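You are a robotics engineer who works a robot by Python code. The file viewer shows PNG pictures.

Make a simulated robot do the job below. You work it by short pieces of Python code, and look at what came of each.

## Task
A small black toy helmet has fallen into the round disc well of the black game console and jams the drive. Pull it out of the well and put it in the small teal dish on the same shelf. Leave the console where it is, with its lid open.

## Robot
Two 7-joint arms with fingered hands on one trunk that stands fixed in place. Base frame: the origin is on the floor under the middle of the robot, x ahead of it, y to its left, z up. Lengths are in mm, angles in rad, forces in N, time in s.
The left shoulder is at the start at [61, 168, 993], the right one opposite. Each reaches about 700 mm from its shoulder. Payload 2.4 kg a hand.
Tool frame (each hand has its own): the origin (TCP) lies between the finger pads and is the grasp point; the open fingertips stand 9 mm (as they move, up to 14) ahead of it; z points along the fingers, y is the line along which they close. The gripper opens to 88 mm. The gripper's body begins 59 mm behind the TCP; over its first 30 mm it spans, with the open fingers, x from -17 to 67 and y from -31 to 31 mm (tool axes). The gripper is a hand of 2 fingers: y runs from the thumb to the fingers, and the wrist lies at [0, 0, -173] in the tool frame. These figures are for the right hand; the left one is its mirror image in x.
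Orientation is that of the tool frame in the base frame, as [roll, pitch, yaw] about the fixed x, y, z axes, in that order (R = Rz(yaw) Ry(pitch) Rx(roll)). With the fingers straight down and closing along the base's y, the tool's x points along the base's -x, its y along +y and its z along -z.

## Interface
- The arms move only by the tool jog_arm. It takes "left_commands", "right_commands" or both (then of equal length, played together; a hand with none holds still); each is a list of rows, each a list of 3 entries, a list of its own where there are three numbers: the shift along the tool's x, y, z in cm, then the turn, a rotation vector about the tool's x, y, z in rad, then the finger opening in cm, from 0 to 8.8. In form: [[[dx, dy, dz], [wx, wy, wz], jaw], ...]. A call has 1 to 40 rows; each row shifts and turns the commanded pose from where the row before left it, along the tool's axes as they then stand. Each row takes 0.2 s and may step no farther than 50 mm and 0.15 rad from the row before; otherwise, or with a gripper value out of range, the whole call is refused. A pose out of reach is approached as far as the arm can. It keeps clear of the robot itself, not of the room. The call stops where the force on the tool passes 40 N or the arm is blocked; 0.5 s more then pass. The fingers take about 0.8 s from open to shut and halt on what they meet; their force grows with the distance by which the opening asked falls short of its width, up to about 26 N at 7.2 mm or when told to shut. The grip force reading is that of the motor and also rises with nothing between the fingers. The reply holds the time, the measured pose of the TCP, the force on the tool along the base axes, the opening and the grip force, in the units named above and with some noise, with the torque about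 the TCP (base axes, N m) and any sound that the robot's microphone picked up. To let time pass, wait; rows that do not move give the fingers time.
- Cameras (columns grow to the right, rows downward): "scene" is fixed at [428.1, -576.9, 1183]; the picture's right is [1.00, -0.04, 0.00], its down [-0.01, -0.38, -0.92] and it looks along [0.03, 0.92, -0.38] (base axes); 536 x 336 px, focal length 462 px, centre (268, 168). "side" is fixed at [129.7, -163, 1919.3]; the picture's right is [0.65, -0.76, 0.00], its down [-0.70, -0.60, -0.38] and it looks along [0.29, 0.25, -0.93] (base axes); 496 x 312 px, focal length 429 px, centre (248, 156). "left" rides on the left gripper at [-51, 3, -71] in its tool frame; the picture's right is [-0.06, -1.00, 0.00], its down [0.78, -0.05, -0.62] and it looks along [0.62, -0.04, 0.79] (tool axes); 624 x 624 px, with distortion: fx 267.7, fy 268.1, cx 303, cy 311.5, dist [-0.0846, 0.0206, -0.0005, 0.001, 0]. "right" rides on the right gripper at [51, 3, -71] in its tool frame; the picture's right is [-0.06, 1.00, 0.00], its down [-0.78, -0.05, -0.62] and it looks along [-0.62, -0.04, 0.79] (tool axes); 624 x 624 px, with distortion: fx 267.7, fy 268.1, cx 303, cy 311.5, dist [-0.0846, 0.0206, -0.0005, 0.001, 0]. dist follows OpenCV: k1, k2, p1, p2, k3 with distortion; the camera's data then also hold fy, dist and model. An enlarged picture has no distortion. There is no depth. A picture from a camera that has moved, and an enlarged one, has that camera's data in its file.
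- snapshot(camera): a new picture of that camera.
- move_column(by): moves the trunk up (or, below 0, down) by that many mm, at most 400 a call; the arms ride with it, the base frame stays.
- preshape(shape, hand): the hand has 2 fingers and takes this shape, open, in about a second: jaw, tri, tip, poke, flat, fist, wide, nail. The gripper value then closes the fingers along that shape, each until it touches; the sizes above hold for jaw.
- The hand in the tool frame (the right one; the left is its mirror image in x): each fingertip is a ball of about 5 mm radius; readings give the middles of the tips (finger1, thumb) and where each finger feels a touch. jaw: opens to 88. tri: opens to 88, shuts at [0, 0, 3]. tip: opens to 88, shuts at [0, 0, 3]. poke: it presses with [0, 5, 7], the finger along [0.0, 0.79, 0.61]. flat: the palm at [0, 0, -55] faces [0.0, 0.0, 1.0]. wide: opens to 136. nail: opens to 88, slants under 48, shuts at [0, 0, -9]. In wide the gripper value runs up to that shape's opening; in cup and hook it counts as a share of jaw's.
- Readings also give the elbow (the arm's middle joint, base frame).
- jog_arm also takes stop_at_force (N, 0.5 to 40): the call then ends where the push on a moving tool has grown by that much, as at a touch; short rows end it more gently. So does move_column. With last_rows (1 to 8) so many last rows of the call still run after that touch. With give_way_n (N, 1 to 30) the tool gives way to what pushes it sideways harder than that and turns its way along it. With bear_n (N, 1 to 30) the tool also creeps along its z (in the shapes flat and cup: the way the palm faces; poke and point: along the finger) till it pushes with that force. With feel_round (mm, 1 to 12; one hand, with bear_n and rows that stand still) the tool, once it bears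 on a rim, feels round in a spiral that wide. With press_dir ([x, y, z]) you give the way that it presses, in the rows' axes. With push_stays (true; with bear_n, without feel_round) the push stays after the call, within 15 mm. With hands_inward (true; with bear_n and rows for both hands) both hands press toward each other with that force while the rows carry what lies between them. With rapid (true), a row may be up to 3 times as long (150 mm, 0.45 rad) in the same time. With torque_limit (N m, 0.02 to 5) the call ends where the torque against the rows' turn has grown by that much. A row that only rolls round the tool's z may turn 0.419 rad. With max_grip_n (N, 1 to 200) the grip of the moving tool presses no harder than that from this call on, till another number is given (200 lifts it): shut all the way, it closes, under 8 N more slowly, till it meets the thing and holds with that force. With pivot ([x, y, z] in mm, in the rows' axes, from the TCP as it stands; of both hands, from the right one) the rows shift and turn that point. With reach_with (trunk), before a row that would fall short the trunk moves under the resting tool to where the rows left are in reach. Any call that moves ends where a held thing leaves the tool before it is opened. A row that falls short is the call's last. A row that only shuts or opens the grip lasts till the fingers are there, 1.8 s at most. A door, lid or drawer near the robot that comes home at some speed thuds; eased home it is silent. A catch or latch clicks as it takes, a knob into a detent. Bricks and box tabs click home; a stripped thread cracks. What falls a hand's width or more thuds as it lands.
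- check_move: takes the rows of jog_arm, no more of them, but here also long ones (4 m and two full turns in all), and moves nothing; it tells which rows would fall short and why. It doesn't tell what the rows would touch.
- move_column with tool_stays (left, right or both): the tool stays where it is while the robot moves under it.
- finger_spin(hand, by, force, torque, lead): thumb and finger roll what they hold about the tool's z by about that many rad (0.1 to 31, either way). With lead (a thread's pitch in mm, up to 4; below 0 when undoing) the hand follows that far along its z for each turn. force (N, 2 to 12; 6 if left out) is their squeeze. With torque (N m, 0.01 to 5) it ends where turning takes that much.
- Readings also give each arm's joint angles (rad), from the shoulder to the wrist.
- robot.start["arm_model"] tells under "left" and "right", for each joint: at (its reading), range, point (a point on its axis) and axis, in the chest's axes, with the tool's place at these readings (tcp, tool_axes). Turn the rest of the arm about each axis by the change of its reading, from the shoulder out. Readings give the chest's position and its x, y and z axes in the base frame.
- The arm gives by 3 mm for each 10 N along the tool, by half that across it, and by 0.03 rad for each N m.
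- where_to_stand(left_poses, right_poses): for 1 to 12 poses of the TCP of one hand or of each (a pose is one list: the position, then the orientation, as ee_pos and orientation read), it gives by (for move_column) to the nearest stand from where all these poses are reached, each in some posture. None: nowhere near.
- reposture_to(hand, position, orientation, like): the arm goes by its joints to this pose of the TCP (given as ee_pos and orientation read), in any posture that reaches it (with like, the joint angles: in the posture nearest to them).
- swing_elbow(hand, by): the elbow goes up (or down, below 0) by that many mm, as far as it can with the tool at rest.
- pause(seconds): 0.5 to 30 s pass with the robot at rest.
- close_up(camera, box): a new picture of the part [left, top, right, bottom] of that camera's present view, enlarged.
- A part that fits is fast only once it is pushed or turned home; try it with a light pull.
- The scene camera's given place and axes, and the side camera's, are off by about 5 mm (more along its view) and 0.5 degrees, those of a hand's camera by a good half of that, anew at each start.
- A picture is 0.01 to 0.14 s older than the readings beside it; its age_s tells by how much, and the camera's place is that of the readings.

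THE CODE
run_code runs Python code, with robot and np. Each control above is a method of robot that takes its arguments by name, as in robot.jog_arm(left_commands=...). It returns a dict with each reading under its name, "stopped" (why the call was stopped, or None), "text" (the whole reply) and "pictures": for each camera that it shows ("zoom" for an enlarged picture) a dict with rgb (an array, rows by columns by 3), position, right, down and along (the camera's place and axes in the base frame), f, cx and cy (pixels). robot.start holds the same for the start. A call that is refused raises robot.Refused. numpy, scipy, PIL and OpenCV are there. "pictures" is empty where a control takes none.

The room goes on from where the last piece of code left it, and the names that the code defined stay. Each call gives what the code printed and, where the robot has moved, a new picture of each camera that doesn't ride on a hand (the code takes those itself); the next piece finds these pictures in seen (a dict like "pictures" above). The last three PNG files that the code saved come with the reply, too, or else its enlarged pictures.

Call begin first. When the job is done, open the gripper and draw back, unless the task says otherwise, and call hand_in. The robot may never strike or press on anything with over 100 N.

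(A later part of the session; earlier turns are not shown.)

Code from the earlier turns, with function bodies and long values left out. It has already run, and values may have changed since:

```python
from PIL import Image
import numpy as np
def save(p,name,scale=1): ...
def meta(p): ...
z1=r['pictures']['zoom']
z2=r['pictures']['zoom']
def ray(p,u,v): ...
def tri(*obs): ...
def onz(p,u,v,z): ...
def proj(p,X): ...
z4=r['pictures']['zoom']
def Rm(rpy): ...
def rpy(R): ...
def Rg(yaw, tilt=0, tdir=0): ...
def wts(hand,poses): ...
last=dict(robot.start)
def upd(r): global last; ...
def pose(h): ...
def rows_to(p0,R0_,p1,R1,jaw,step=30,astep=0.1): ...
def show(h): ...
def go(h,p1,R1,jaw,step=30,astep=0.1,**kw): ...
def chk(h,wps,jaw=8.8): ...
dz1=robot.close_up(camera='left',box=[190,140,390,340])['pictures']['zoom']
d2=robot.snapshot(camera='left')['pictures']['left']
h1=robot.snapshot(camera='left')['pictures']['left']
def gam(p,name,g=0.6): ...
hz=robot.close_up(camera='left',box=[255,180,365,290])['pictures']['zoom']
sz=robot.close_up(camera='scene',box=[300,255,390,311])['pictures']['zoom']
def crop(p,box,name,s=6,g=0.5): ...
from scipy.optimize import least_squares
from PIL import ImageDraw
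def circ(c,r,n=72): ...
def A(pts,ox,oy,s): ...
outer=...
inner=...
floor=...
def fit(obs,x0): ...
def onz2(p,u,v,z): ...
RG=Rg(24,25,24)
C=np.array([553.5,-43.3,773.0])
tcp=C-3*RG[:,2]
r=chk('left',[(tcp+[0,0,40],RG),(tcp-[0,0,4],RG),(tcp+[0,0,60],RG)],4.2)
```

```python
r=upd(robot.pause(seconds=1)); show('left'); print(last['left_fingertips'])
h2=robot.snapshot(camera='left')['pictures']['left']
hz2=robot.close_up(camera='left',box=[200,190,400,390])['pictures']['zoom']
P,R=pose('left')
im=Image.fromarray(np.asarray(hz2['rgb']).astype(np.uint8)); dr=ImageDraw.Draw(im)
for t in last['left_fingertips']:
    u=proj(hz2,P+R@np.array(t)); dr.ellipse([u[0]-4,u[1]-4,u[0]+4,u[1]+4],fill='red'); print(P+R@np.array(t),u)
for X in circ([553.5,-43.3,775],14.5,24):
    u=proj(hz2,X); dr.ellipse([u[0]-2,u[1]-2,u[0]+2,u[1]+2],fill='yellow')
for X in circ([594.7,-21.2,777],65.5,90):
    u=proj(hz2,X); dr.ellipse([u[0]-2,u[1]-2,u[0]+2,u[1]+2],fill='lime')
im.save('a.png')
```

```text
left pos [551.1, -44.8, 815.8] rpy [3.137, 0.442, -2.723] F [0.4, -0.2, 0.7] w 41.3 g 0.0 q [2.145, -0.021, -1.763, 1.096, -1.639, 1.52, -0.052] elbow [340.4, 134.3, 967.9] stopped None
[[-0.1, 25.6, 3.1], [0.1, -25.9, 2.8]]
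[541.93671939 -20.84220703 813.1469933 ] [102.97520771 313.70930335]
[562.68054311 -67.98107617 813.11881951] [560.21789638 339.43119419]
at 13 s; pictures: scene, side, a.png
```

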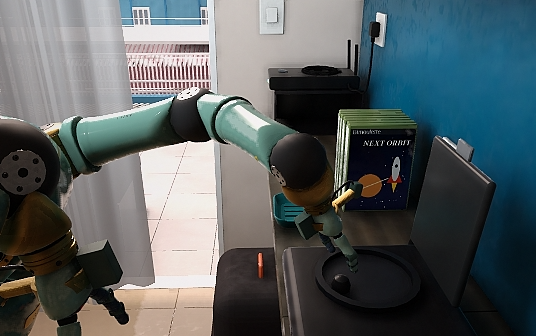

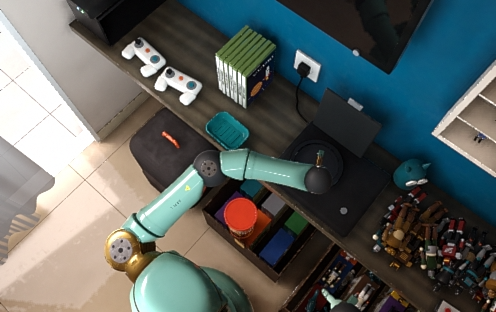

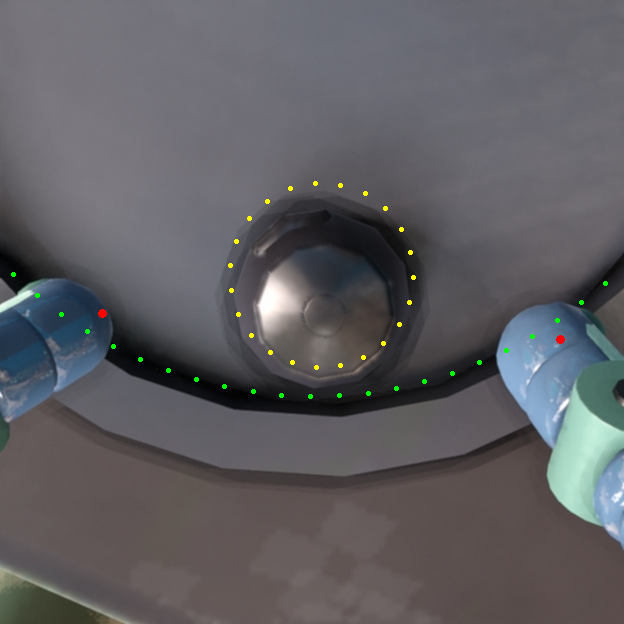

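```python
print(onz(hz2,322,290,775), onz(hz2,324,314,790))
def atdepth(p,u,v,dep):
    o,d=ray(p,u,v); return o+d*dep/(d@np.array(p['along']))
o=np.array(hz2['position']); dep=(P+R@np.array([0,0,3])-o)@np.array(hz2['along']); print(dep)
mid=atdepth(hz2,307,335,dep*457/475); print(mid,P+R@np.array([0,0,3]))
go('left',[551.3,-45.5,794],RG,4.2,step=8)
r=upd(robot.pause(seconds=0.6)); show('left'); print(last['left_fingertips'])
hz3=robot.close_up(camera='left',box=[200,200,400,400])['pictures']['zoom']; gam(hz3,'a.png',0.8)
sz3=robot.close_up(camera='scene',box=[295,250,385,311])['pictures']['zoom']; gam(sz3,'b.png',0.8)
```

```text
[551.8 -44.2 775. ] [550.3 -44.8 790. ]
91.25366499445623
[550.63022482 -41.84195089 816.65005702] [552.26683872 -44.26581038 813.08833467]
left pos [550.6, -45.7, 793.2] rpy [-3.138, 0.437, -2.721] F [0.2, -0.2, 0.4] w 41.3 g 0.0 q [2.107, -0.016, -1.782, 1.122, -1.663, 1.482, -0.019] elbow [346.5, 137.5, 962.8] stopped None
left pos [550.6, -45.6, 793.3] rpy [-3.138, 0.437, -2.721] F [-0.3, 0.1, 0.2] w 41.3 g 0.1 q [2.107, -0.016, -1.782, 1.122, -1.663, 1.482, -0.019] elbow [346.5, 137.5, 962.8] stopped None
[[-0.1, 25.6, 3.1], [0.1, -25.9, 2.8]]
at 14 s; pictures: scene, side, a.png, b.png
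```

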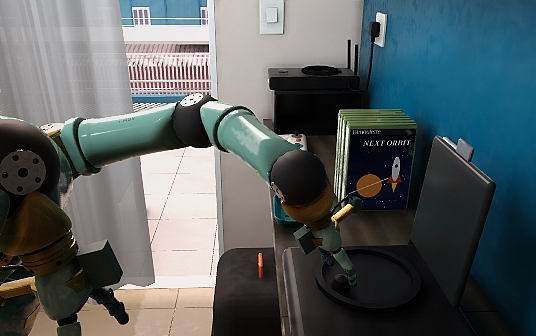

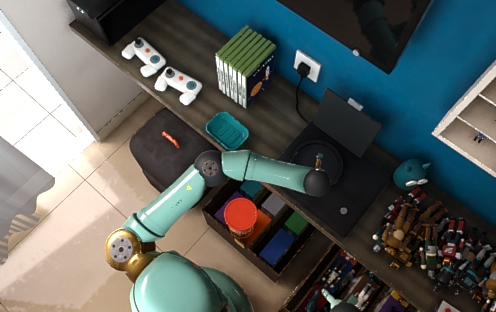

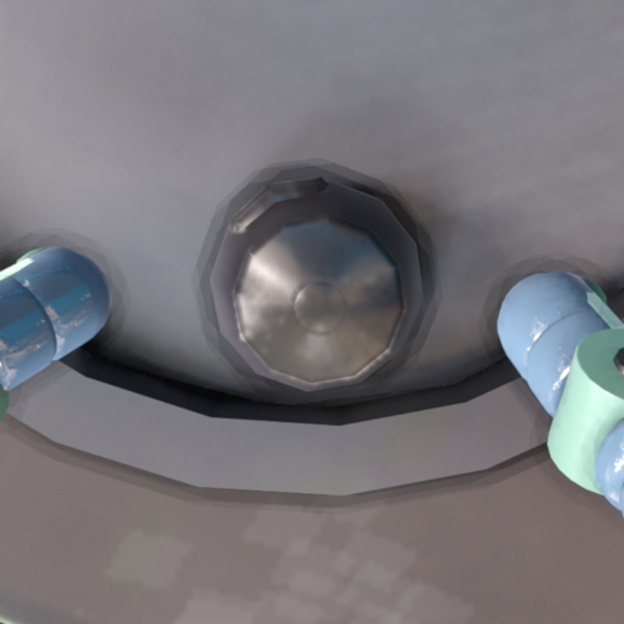

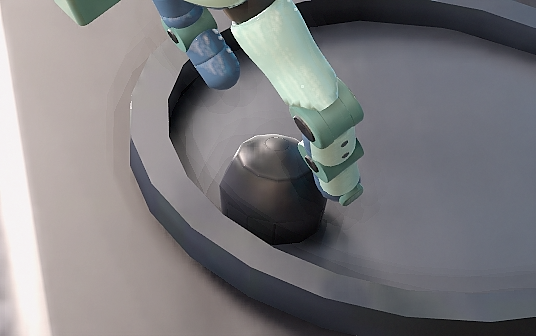

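```python
P,R=pose('left')
tgt=np.array([P[0]+0.7,P[1]-1.1,775.0])
go('left',tgt,R,4.2,step=2.5,stop_at_force=2.5)
r=upd(robot.pause(seconds=0.6)); show('left'); print(r['text'])
hz4=robot.close_up(camera='left',box=[200,200,400,400])['pictures']['zoom']; gam(hz4,'a.png',0.8)
sz4=robot.close_up(camera='scene',box=[295,250,385,311])['pictures']['zoom']; gam(sz4,'b.png',0.8)
```

```text
left pos [552.7, -48.0, 778.2] rpy [-3.138, 0.437, -2.721] F [0.6, 0.1, 0.5] w 41.3 g 0.0 q [2.075, -0.021, -1.801, 1.126, -1.684, 1.456, -0.002] elbow [345.7, 136.5, 951.9] stopped None
left pos [552.6, -48.1, 778.4] rpy [-3.138, 0.437, -2.721] F [0.5, 0.5, 0.5] w 41.3 g 0.1 q [2.075, -0.021, -1.799, 1.126, -1.684, 1.456, -0.002] elbow [345.7, 136.5, 951.9] stopped None
time: 16.7
left_ee_pos: [552.6, -48.1, 778.4]
left_orientation: [-3.138, 0.437, -2.721]
left_force: [0.5, 0.5, 0.5]
left_mean force: [0.01, -0.23, -0.21]
left_ft_torque: [-0.02, -0.01, 0.01]
left_width: 41.3
left_grasp_force: 0.1
left_shape: jaw
left_fingertips: [[-0.1, 25.6, 3.1], [0.1, -25.9, 2.8]]
left_joint angles: [2.075, -0.021, -1.799, 1.126, -1.684, 1.456, -0.002]
left_elbow: [345.7, 136.5, 951.9]
right_ee_pos: [308.2, -291.6, 890.0]
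right_orientation: [3.14, 0.264, -3.138]
right_force: [0.7, 0.2, 0.3]
right_mean force: [-0.12, 0.05, -0.15]
right_ft_torque: [0.0, -0.04, 0.01]
right_width: 88.1
right_grasp_force: 0.0
right_shape: jaw
right_fingertips: [[0.6, 49.3, 4.2], [0.1, -49.4, 2.6]]
right_joint angles: [1.595, 1.485, -0.541, 2.258, 1.899, -2.002, -0.75]
right_elbow: [127.4, -435.6, 907.0]
trunk travel left (down, up): [-125.0, 725.0]
chest position: [68.0, -2.8, 893.6]
chest axes: [[0.9669, 0.0004, -0.2553], [0.0, 1.0, 0.0017], [0.2553, -0.0016, 0.9669]]
at 17 s; pictures: scene, side, a.png, b.png
```

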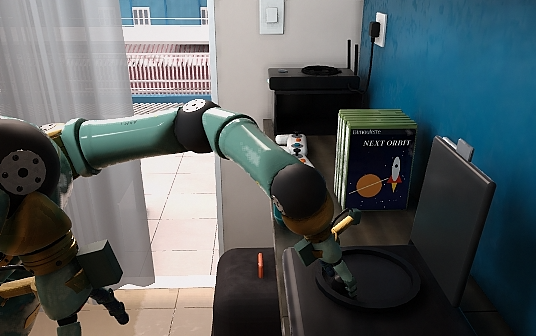

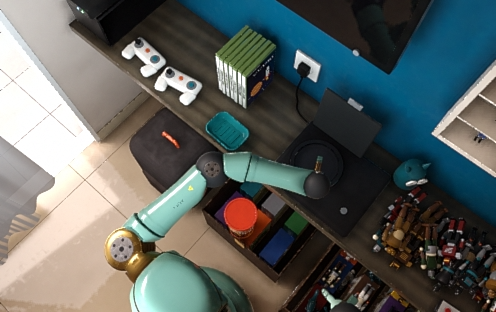

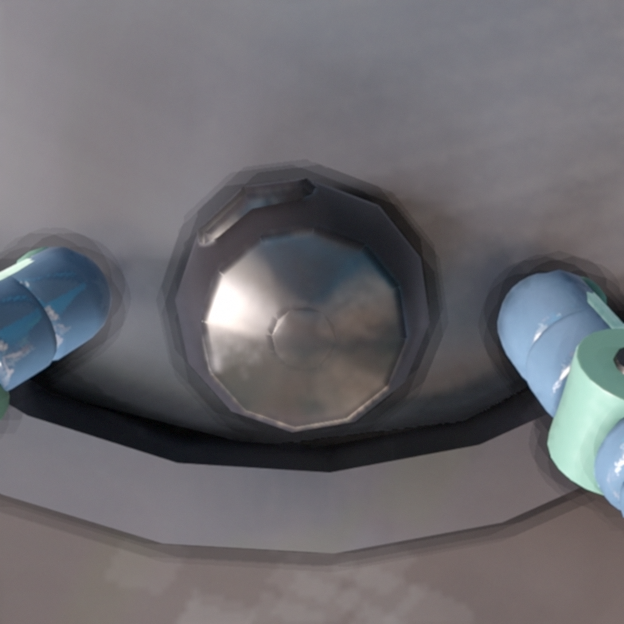

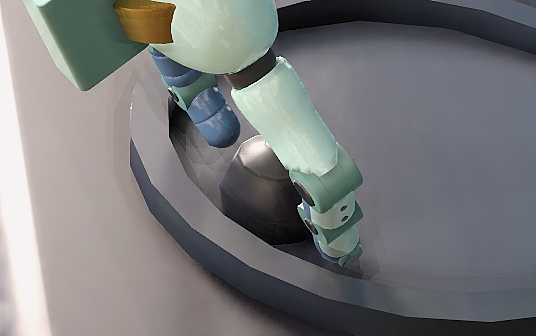

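```python
def rel(h,d,jaw,n=1,still=0,**kw):
    P,R=pose(h); v=(R.T@np.array(d,float)/n/10).tolist()
    rows=[[v,[0,0,0],jaw] for _ in range(n)]+[[[0,0,0],[0,0,0],jaw] for _ in range(still)]
    r=upd(robot.jog_arm(**{h+'_commands':rows},**kw)); show(h); return r
r=rel('left',[0,0,-9],4.2,n=9,stop_at_force=2)
r=upd(robot.pause(seconds=0.6)); show('left'); print(r['left_mean force']); print(r['text'][:500])
hz5=robot.close_up(camera='left',box=[200,200,400,400])['pictures']['zoom']; gam(hz5,'a.png',0.8)
sz5=robot.close_up(camera='scene',box=[295,250,385,311])['pictures']['zoom']; gam(sz5,'b.png',0.8)
```

```text
left pos [551.8, -47.0, 773.4] rpy [-3.138, 0.437, -2.721] F [-0.3, -0.2, -0.6] w 41.5 g 0.1 q [2.07, -0.021, -1.805, 1.129, -1.689, 1.45, 0.003] elbow [345.7, 135.0, 950.6] stopped stopped in row 5 (left hand): the force on the tool changed by as much as was asked; the commanded pose now lies on the row's line, as far along as the tool got
left pos [551.9, -47.0, 773.4] rpy [-3.138, 0.437, -2.721] F [0.6, 0.1, 0.4] w 41.5 g 0.0 q [2.07, -0.021, -1.805, 1.129, -1.689, 1.45, 0.003] elbow [345.7, 135.0, 950.6] stopped None
[0.0, -0.21, 0.29]
time: 18.8
left_ee_pos: [551.9, -47.0, 773.4]
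left_orientation: [-3.138, 0.437, -2.721]
left_force: [0.6, 0.1, 0.4]
left_mean force: [0.0, -0.21, 0.29]
left_ft_torque: [-0.02, 0.02, 0.0]
left_width: 41.5
left_grasp_force: 0.0
left_shape: jaw
left_fingertips: [[-0.1, 25.6, 3.1], [0.1, -25.9, 2.8]]
left_joint angles: [2.07, -0.021, -1.805, 1.129, -1.689, 1.45, 0.003]
left_elbow: [345.7, 135.0, 950.6]
right_ee_pos: [308.2, -291.6, 890.0]
right_orientation: [3.138, 0.264, -3.138]
right_force: [-0.3,
at 19 s; pictures: scene, side, a.png, b.png
```

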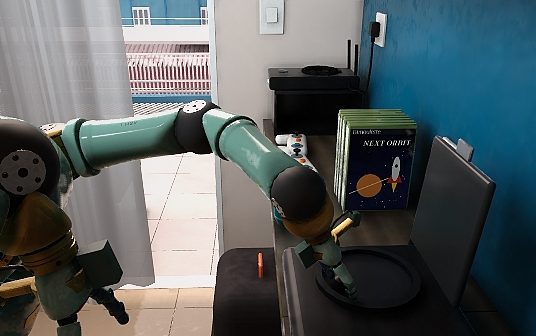

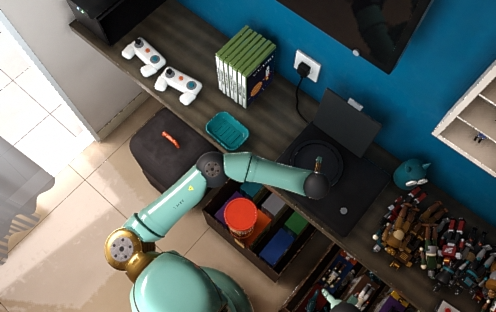

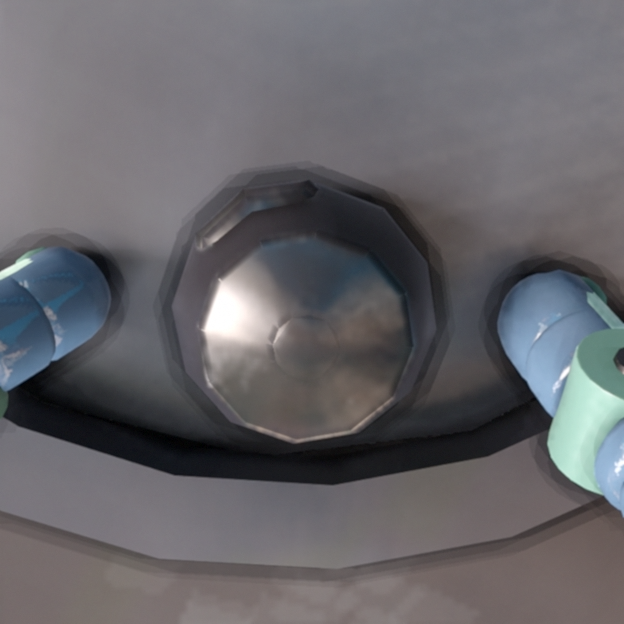

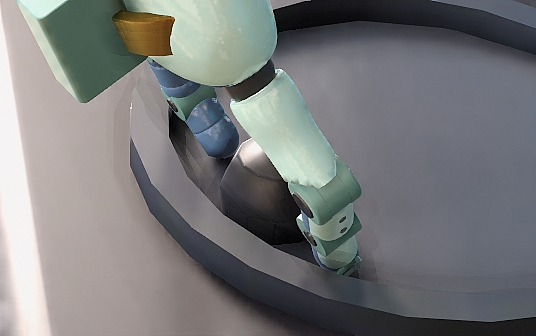

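```python
r=rel('left',[0,0,1.5],4.2,n=1,still=1)
rows=[[[0,0,0],[0,0,0],j] for j in (3.7,3.3,2.9,2.5,2.0,0,0,0)]
r=upd(robot.jog_arm(left_commands=rows,max_grip_n=8)); print(r['text'][:700])
hz6=robot.close_up(camera='left',box=[200,200,400,400])['pictures']['zoom']; gam(hz6,'a.png',0.8)
sz6=robot.close_up(camera='scene',box=[295,250,385,311])['pictures']['zoom']; gam(sz6,'b.png',0.8)
```

```text
left pos [553.4, -47.7, 775.5] rpy [-3.138, 0.437, -2.721] F [0.1, 0.2, -0.4] w 41.5 g 0.1 q [2.072, -0.021, -1.803, 1.126, -1.688, 1.452, 0.0] elbow [344.7, 136.9, 953.9] stopped None
time: 21.7
left_ee_pos: [553.5, -47.7, 775.5]
left_orientation: [-3.138, 0.437, -2.721]
left_force: [0.0, 0.3, 0.8]
left_mean force: [0.16, 0.04, -0.01]
left_ft_torque: [-0.02, -0.02, -0.02]
left_width: 22.8
left_grasp_force: 5.2
left_shape: jaw
left_fingertips: [[0.2, 15.3, 3.2], [-0.6, -16.8, 3.2]]
left_touch: [[1.6, 11.6, 3.7], [0.9, -14.2, 3.6]]
left_joint angles: [2.072, -0.021, -1.803, 1.126, -1.688, 1.452, 0.002]
left_elbow: [344.7, 136.9, 953.9]
right_ee_pos: [308.2, -291.6, 890.0]
right_orientation: [3.138, 0.264, -3.138]
right_force: [0.5, -0.5, -0.4]
right_mean force: [0.15, 0.13, -0.01]
right_ft_torque: [-0.01, 0.01, -0.01]
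right_width: 88.1
right_grasp_force: 0.0
right_shape: ja
at 22 s; pictures: scene, side, a.png, b.png
```

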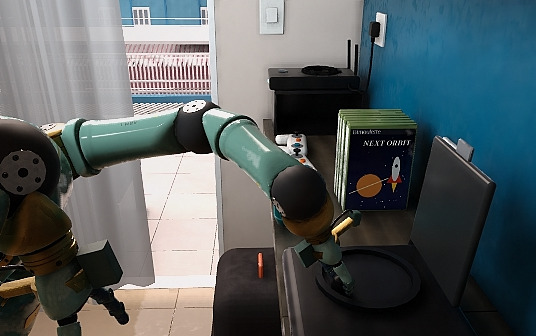

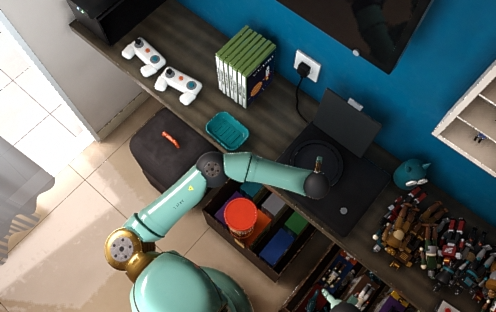

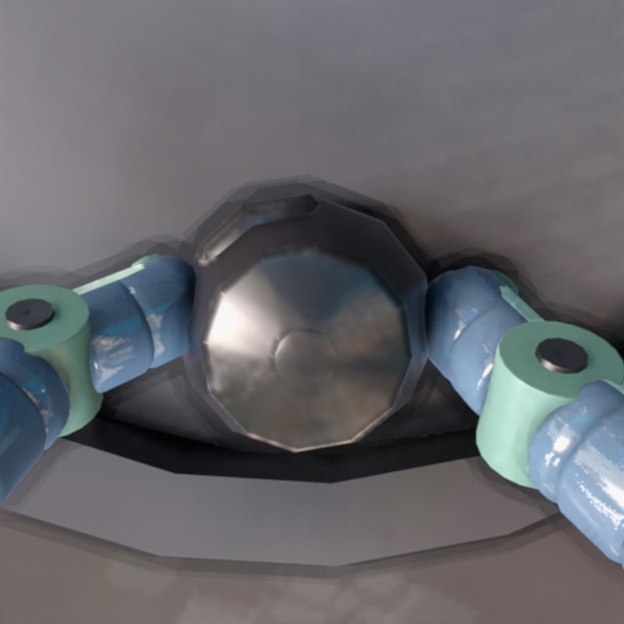

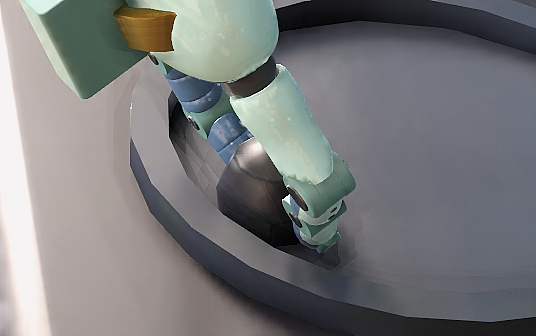

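```python
r=rel('left',[1.5,0.8,24],0,n=10,stop_at_force=6)
r=upd(robot.pause(seconds=0.6)); print(r['text'][:480])
hz7=robot.close_up(camera='left',box=[200,200,400,400])['pictures']['zoom']; gam(hz7,'a.png',0.8)
sz7=robot.close_up(camera='scene',box=[295,240,395,311])['pictures']['zoom']; gam(sz7,'b.png',0.8)
```

```text
left pos [554.6, -46.9, 800.1] rpy [-3.138, 0.437, -2.721] F [-0.8, 0.2, -0.4] w 22.7 g 4.7 q [2.11, -0.028, -1.775, 1.087, -1.66, 1.489, -0.042] elbow [341.7, 132.8, 960.8] stopped None
time: 24.7
left_ee_pos: [554.6, -47.0, 799.9]
left_orientation: [-3.138, 0.437, -2.721]
left_force: [0.3, 0.3, 1.2]
left_mean force: [-0.19, -0.25, -0.14]
left_ft_torque: [-0.03, 0.03, 0.02]
left_width: 22.7
left_grasp_force: 4.8
left_shape: jaw
left_fingertips: [[0.2, 15.3, 3.2], [-0.6, -16.8, 3.2]]
left_touch: [[1.2, 11.7, 2.9], [0.9, -13.7, 3.1]]
left_joint angles: [2.11, -0.028, -1.775, 1.089, -1.66, 1.489, -0.042]
left_elbow: [341.7, 132.8, 960.8]
right_ee_pos: [308.2, -
at 25 s; pictures: scene, side, a.png, b.png
```

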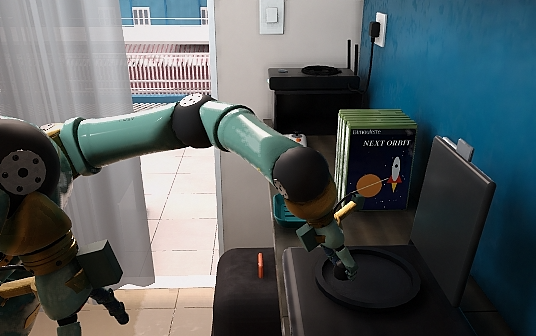

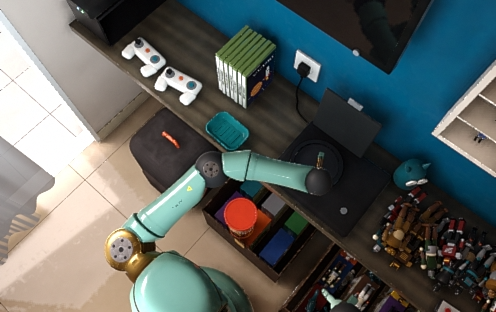

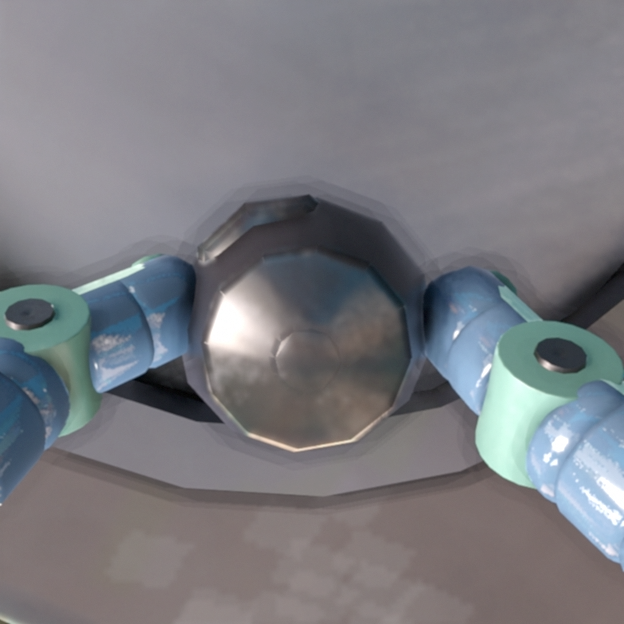

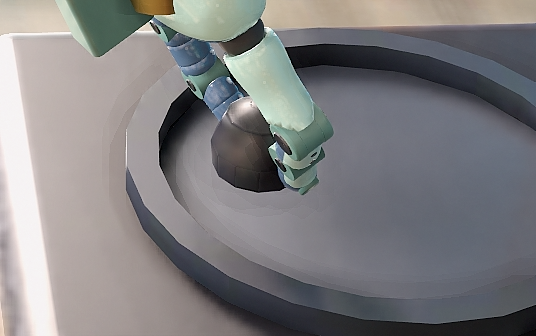

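```python
for a,b in [((206,218),(96,227)),((285,225),(119,229)),((363,233),(143,231)),((440,242),(169,233)),((200,380),(99,277)),((275,388),(121,279))]:
    print(tri((dz1,*a),(d2,*b)))
print('ridge1 via scene',tri((dz1,206,218),(z4,292,173)),tri((dz1,200,380),(z4,183,173)))
for z in [745,750,755]:
    print(z,[onz(dz1,*u,z) for u in [(70,290),(565,310),(330,115),(310,480)]],[onz(d2,*u,z) for u in [(45,250),(199,255),(120,196)]])
RD=Rg(0,25,0)
chk('left',[([550,-40,825],RG),([525,100,825],Rg(10,25,10)),([515,250,815],RD),([515,250,735],RD)],0)
```

```text
(array([537.7, 284. , 728.9]), [0.2, 0.2])
(array([536.9, 262.8, 730.6]), [0.4, 0.4])
(array([536., 242., 731.]), [0.5, 0.5])
(array([535.3, 221.1, 728.9]), [0.5, 0.5])
(array([495.6, 284.9, 729.2]), [0.1, 0.1])
(array([494.8, 264. , 730.6]), [0.2, 0.2])
ridge1 via scene (array([536.6, 282.5, 738.7]), [0.0, 0.0]) (array([495.9, 283.4, 739.1]), [0.1, 0.1])
745 [array([516.5, 315.2, 745. ]), array([519.3, 189.6, 745. ]), array([561. , 252.1, 745. ]), array([471.7, 252.9, 745. ])] [array([517.4, 316.9, 745. ]), array([518.6, 190.2, 745. ]), array([560.2, 251. , 745. ])]
750 [array([516.3, 313.6, 750. ]), array([518.9, 191. , 750. ]), array([559.7, 252.1, 750. ]), array([472.5, 252.8, 750. ])] [array([517.6, 312.1, 750. ]), array([518.8, 188.4, 750. ]), array([559.4, 247.7, 750. ])]
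755 [array([516., 312., 755.]), array([518.6, 192.4, 755. ]), array([558.4, 252. , 755. ]), array([473.3, 252.7, 755. ])] [array([517.9, 307.3, 755. ]), array([519. , 186.7, 755. ]), array([558.5, 244.5, 755. ])]
11 every row is in reach
left fingertips at the last pose, as now bent (base frame): [[516.0, 265.0, 731.0], [516.0, 233.0, 731.0]]
at 25 s; pictures: scene, side
```

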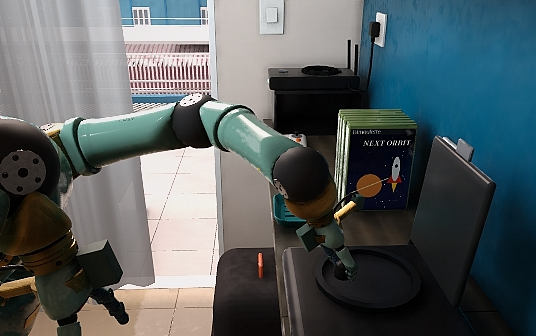

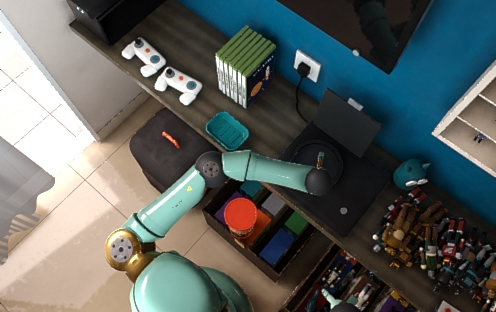

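```python
P,R=pose('left')
rows=rows_to(P,R,[550,-42,825],RG,0,step=10)
rows+=rows_to(np.array([550,-42,825.]),RG,[525,100,825],Rg(10,25,10),0,step=18)
rows+=rows_to(np.array([525,100,825.]),Rg(10,25,10),[515,250,812],RD,0,step=18)
r=upd(robot.jog_arm(left_commands=rows)); show('left'); print(last.get('left_touch'))
if r['stopped'] is None:
    go('left',[515,250,770],RD,0,step=10)
r=upd(robot.pause(seconds=0.6)); show('left')
d3=robot.snapshot(camera='left')['pictures']['left']; save(d3,'a.png')
dz3=robot.close_up(camera='left',box=[150,150,450,450])['pictures']['zoom']; save(dz3,'b.png')
ds3=robot.close_up(camera='scene',box=[240,150,360,235])['pictures']['zoom']; save(ds3,'c.png')
```

```text
left pos [514.7, 250.4, 811.2] rpy [3.138, 0.431, -3.14] F [-0.1, 0.0, -1.2] w 21.0 g 3.8 q [2.175, 1.051, -1.752, 1.761, -1.663, 1.333, -0.843] elbow [230.2, 389.2, 941.5] stopped None
[[0.7, 11.1, 3.5], [1.2, -13.7, 3.8]]
left pos [515.9, 250.3, 769.1] rpy [-3.135, 0.438, 3.139] F [-0.1, 0.0, 0.2] w 20.9 g 3.9 q [2.084, 1.073, -1.777, 1.792, -1.738, 1.23, -0.817] elbow [229.2, 390.7, 923.5] stopped None
left pos [516.0, 250.3, 769.1] rpy [-3.135, 0.438, 3.137] F [0.2, -1.1, -0.3] w 20.9 g 3.9 q [2.084, 1.072, -1.777, 1.792, -1.738, 1.23, -0.817] elbow [232.8, 393.2, 925.3] stopped None
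at 32 s; pictures: scene, side, a.png, b.png, c.png
```

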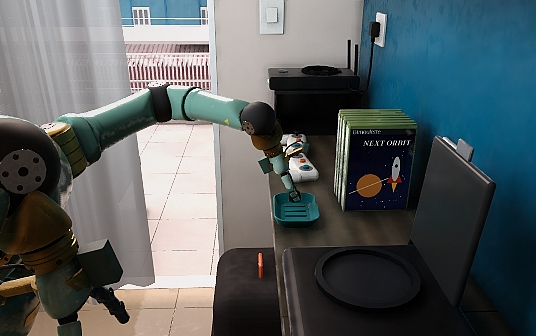

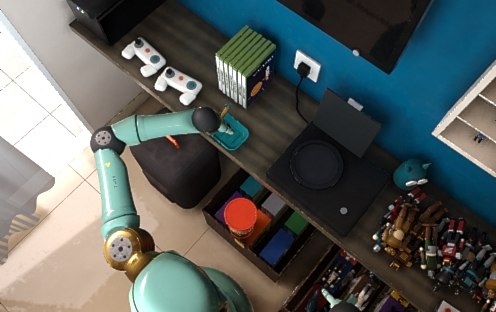

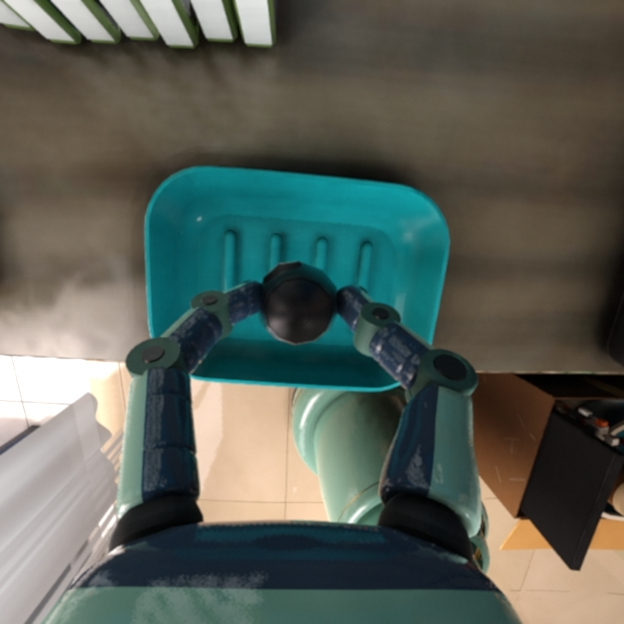

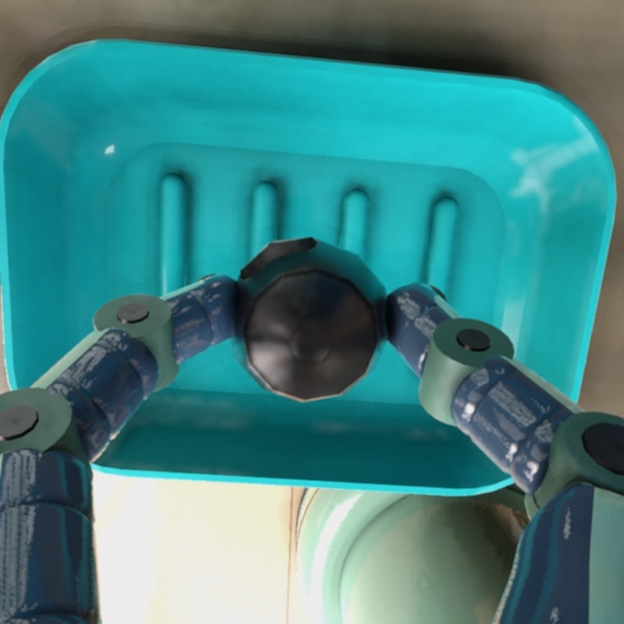

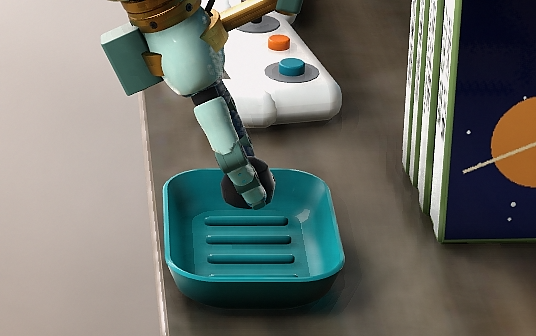

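```python
print(onz(dz3,265,188,730),onz(dz3,357,195,730), atdepth(dz3,311,313,87))
P,R=pose('left')
hc=atdepth(dz3,311,313,87); m=(onz(dz3,265,188,730)+onz(dz3,357,195,730))/2
dy=float(np.clip(m[1]+0.4-hc[1],-4,4)); print(dy)
rel('left',[0,dy,-18],0,n=4,stop_at_force=2.5)
if last['stopped'] is None:
    rel('left',[0,0,-18],0,n=15,stop_at_force=2)
r=upd(robot.pause(seconds=0.6)); print(r['text'][:450])
dz4=robot.close_up(camera='left',box=[150,150,450,450])['pictures']['zoom']; save(dz4,'b.png')
ds4=robot.close_up(camera='scene',box=[250,170,340,235])['pictures']['zoom']; save(ds4,'c.png')
```

```text
[536.3 261.8 730. ] [535.9 240.6 730. ] [515.31702448 250.90401417 770.13410528]
0.6959858344131646
left pos [516.1, 249.9, 751.5] rpy [-3.135, 0.438, 3.137] F [-0.2, 0.8, -0.2] w 20.9 g 3.5 q [2.042, 1.077, -1.791, 1.798, -1.773, 1.189, -0.803] elbow [233.9, 390.6, 918.8] stopped None
left pos [516.6, 249.6, 741.6] rpy [-3.135, 0.438, 3.137] F [0.8, -0.1, 1.4] w 21.0 g 4.3 q [2.037, 1.073, -1.813, 1.798, -1.785, 1.162, -0.792] elbow [231.1, 389.1, 917.6] stopped stopped in row 12 (left hand): the force on the tool changed by as much as was asked; the commanded pose now lies on the row's line, as far along as the tool got
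time: 36.6
left_ee_pos: [516.5, 249.6, 741.6]
left_orientation: [-3.135, 0.438, 3.139]
left_force: [-0.1, 0.0, 1.9]
left_mean force: [-0.16, 0.01, 1.33]
left_ft_torque: [-0.01, 0.0, -0.01]
left_width: 21.0
left_grasp_force: 4.4
left_shape: jaw
left_fingertips: [[-0.7, 15.1, 2.6], [-0.6, -16.8, 3.2]]
left_touch: [[1.2, 10.7, 3.0], [0.9, -14.6, 4.0]]
left_joint angles: [2.037, 1.073, -1.813, 1.798, -1.785, 1.162, -0.792]
left_elbow: [231.1, 389.1,
at 37 s; pictures: scene, side, b.png, c.png
```

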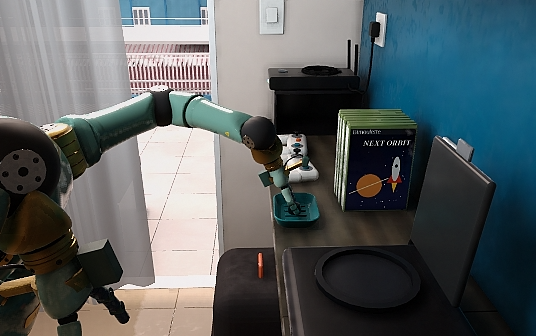

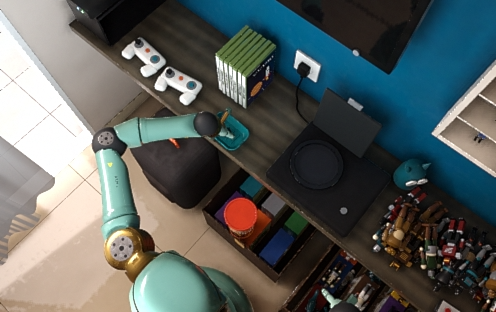

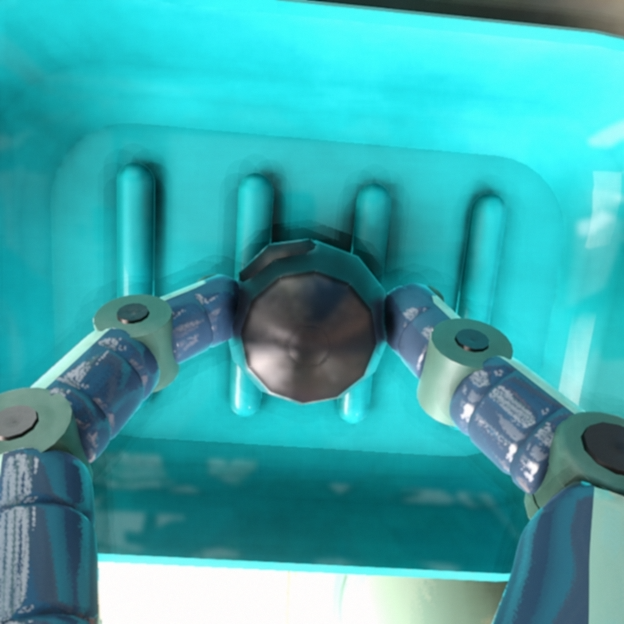

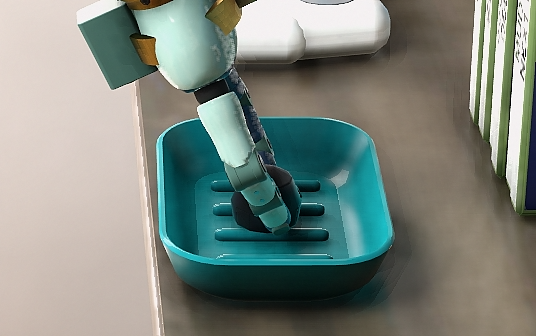

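```python
rows=[[[0,0,0],[0,0,0],j] for j in (2.0,2.5,3.0,3.5,4.0,4.4,4.4,4.4)]
r=upd(robot.jog_arm(left_commands=rows)); show('left'); print(r.get('left_touch'), r['left_fingertips'])
dz5=robot.close_up(camera='left',box=[150,150,450,450])['pictures']['zoom']; save(dz5,'a.png')
if r['left_width']>36:
    rel('left',[0,0,30],4.4,n=6,stop_at_force=4)
    rel('left',[-10,0,60],4.4,n=4)
dz6=robot.close_up(camera='left',box=[150,120,450,420])['pictures']['zoom']; save(dz6,'b.png')
ds6=robot.close_up(camera='scene',box=[250,170,340,235])['pictures']['zoom']; save(ds6,'c.png')
```

```text
left pos [516.6, 249.7, 741.3] rpy [-3.135, 0.438, 3.137] F [0.8, -0.7, 0.2] w 43.3 g 0.1 q [2.037, 1.073, -1.815, 1.798, -1.787, 1.161, -0.792] elbow [231.1, 389.1, 917.6] stopped None
None [[0.0, 27.4, 2.7], [-0.3, -26.2, 2.5]]
left pos [516.3, 250.2, 771.7] rpy [-3.135, 0.437, 3.138] F [0.3, 0.3, 0.5] w 43.3 g 0.1 q [2.089, 1.072, -1.773, 1.785, -1.731, 1.236, -0.826] elbow [231.0, 393.3, 925.7] stopped None
left pos [504.5, 250.7, 829.5] rpy [-3.135, 0.439, 3.139] F [0.2, -0.5, -0.1] w 43.3 g 0.0 q [2.196, 1.075, -1.695, 1.787, -1.639, 1.391, -0.855] elbow [227.9, 393.8, 943.4] stopped None
at 42 s; pictures: scene, side, a.png, b.png, c.png
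```

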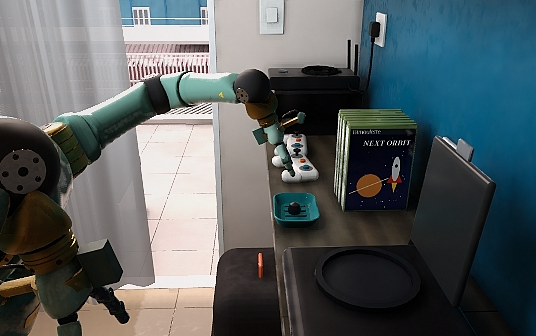

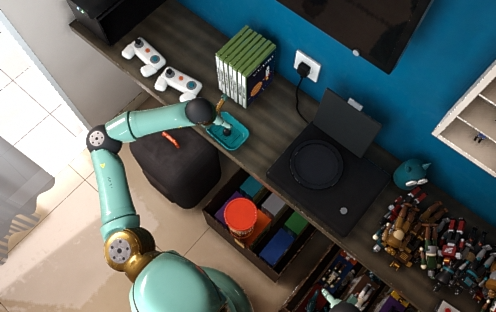

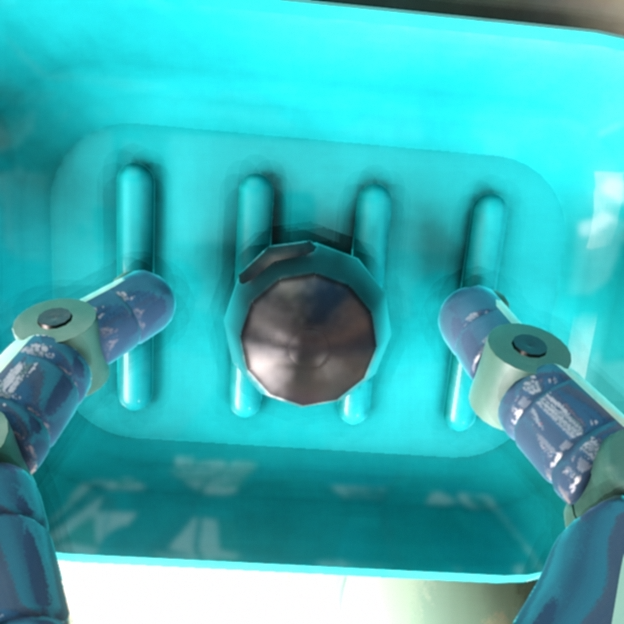

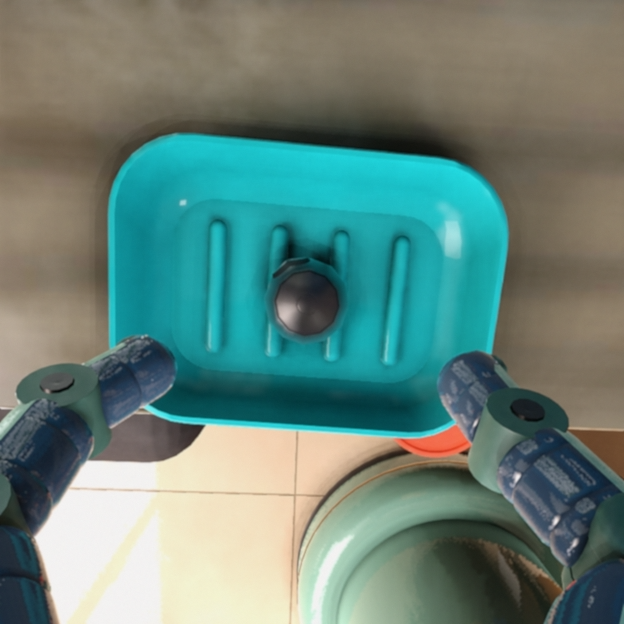

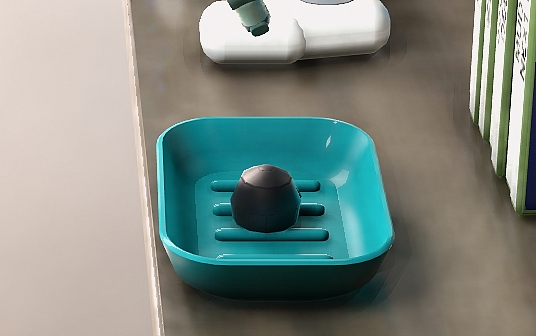

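```python
go('left',[400,260,910],Rg(0,15,0),8.8,step=25)
r=upd(robot.pause(seconds=2)); show('left')
e1=robot.close_up(camera='scene',box=[290,220,450,336])['pictures']['zoom']
e2=robot.close_up(camera='side',box=[260,100,390,220])['pictures']['zoom']
e3=robot.close_up(camera='scene',box=[260,175,340,235])['pictures']['zoom']
for n,(a,b) in zip('abc',[(z1,e1),(z2,e2),(z4,e3)]):
    Image.fromarray(np.hstack([a['rgb'],b['rgb']]).astype(np.uint8)).save(n+'.png')
```

```text
left pos [399.9, 259.1, 911.2] rpy [3.14, 0.263, -3.14] F [0.0, 0.0, 0.8] w 86.7 g 0.1 q [2.457, 1.187, -1.595, 1.934, -1.326, 1.815, -0.796] elbow [185.7, 408.2, 966.0] stopped None
left pos [400.0, 259.0, 911.4] rpy [3.14, 0.263, -3.138] F [-0.1, 0.2, -0.4] w 86.7 g 0.0 q [2.457, 1.187, -1.595, 1.932, -1.326, 1.815, -0.794] elbow [185.7, 408.2, 966.0] stopped None
at 46 s; pictures: scene, side, a.png, b.png, c.png
```

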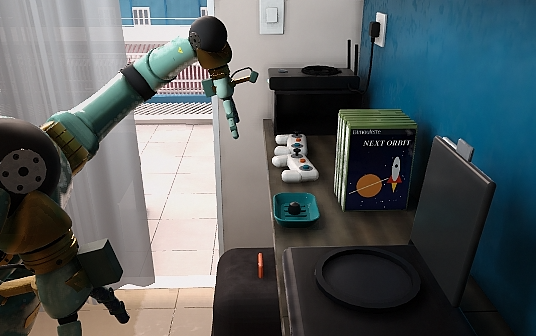

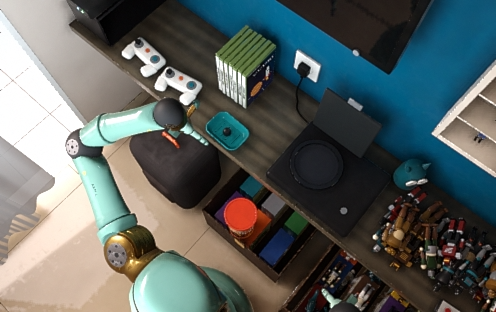

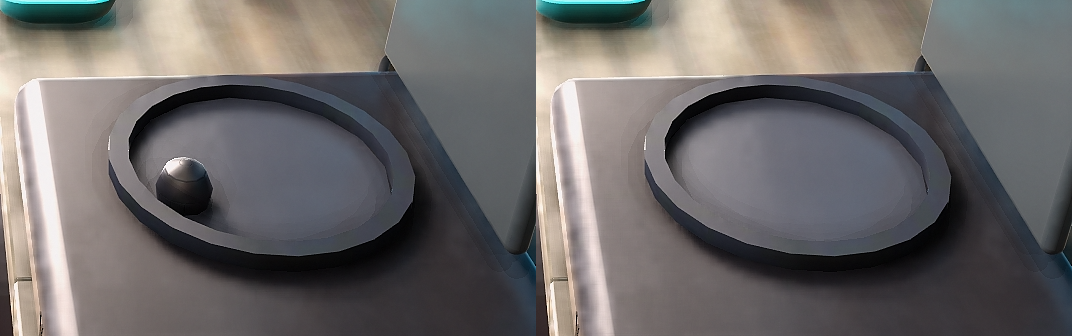

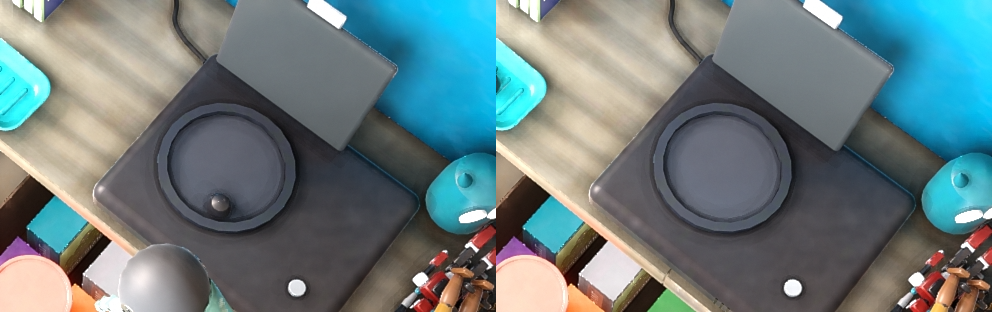

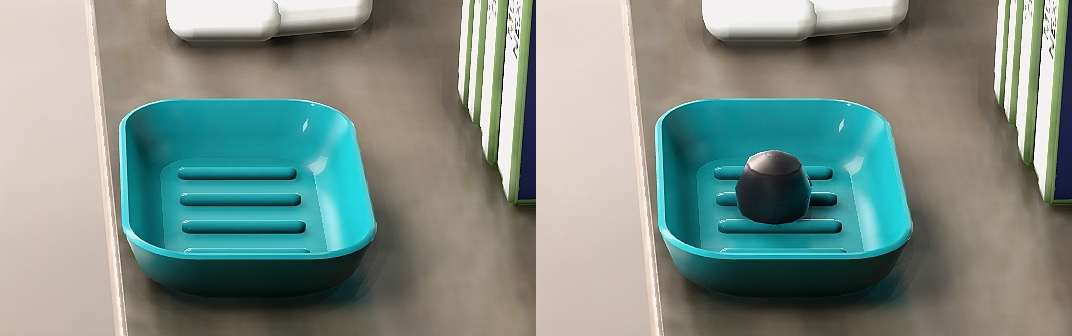

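Request:
hand_in()

```text
Handed in.
```

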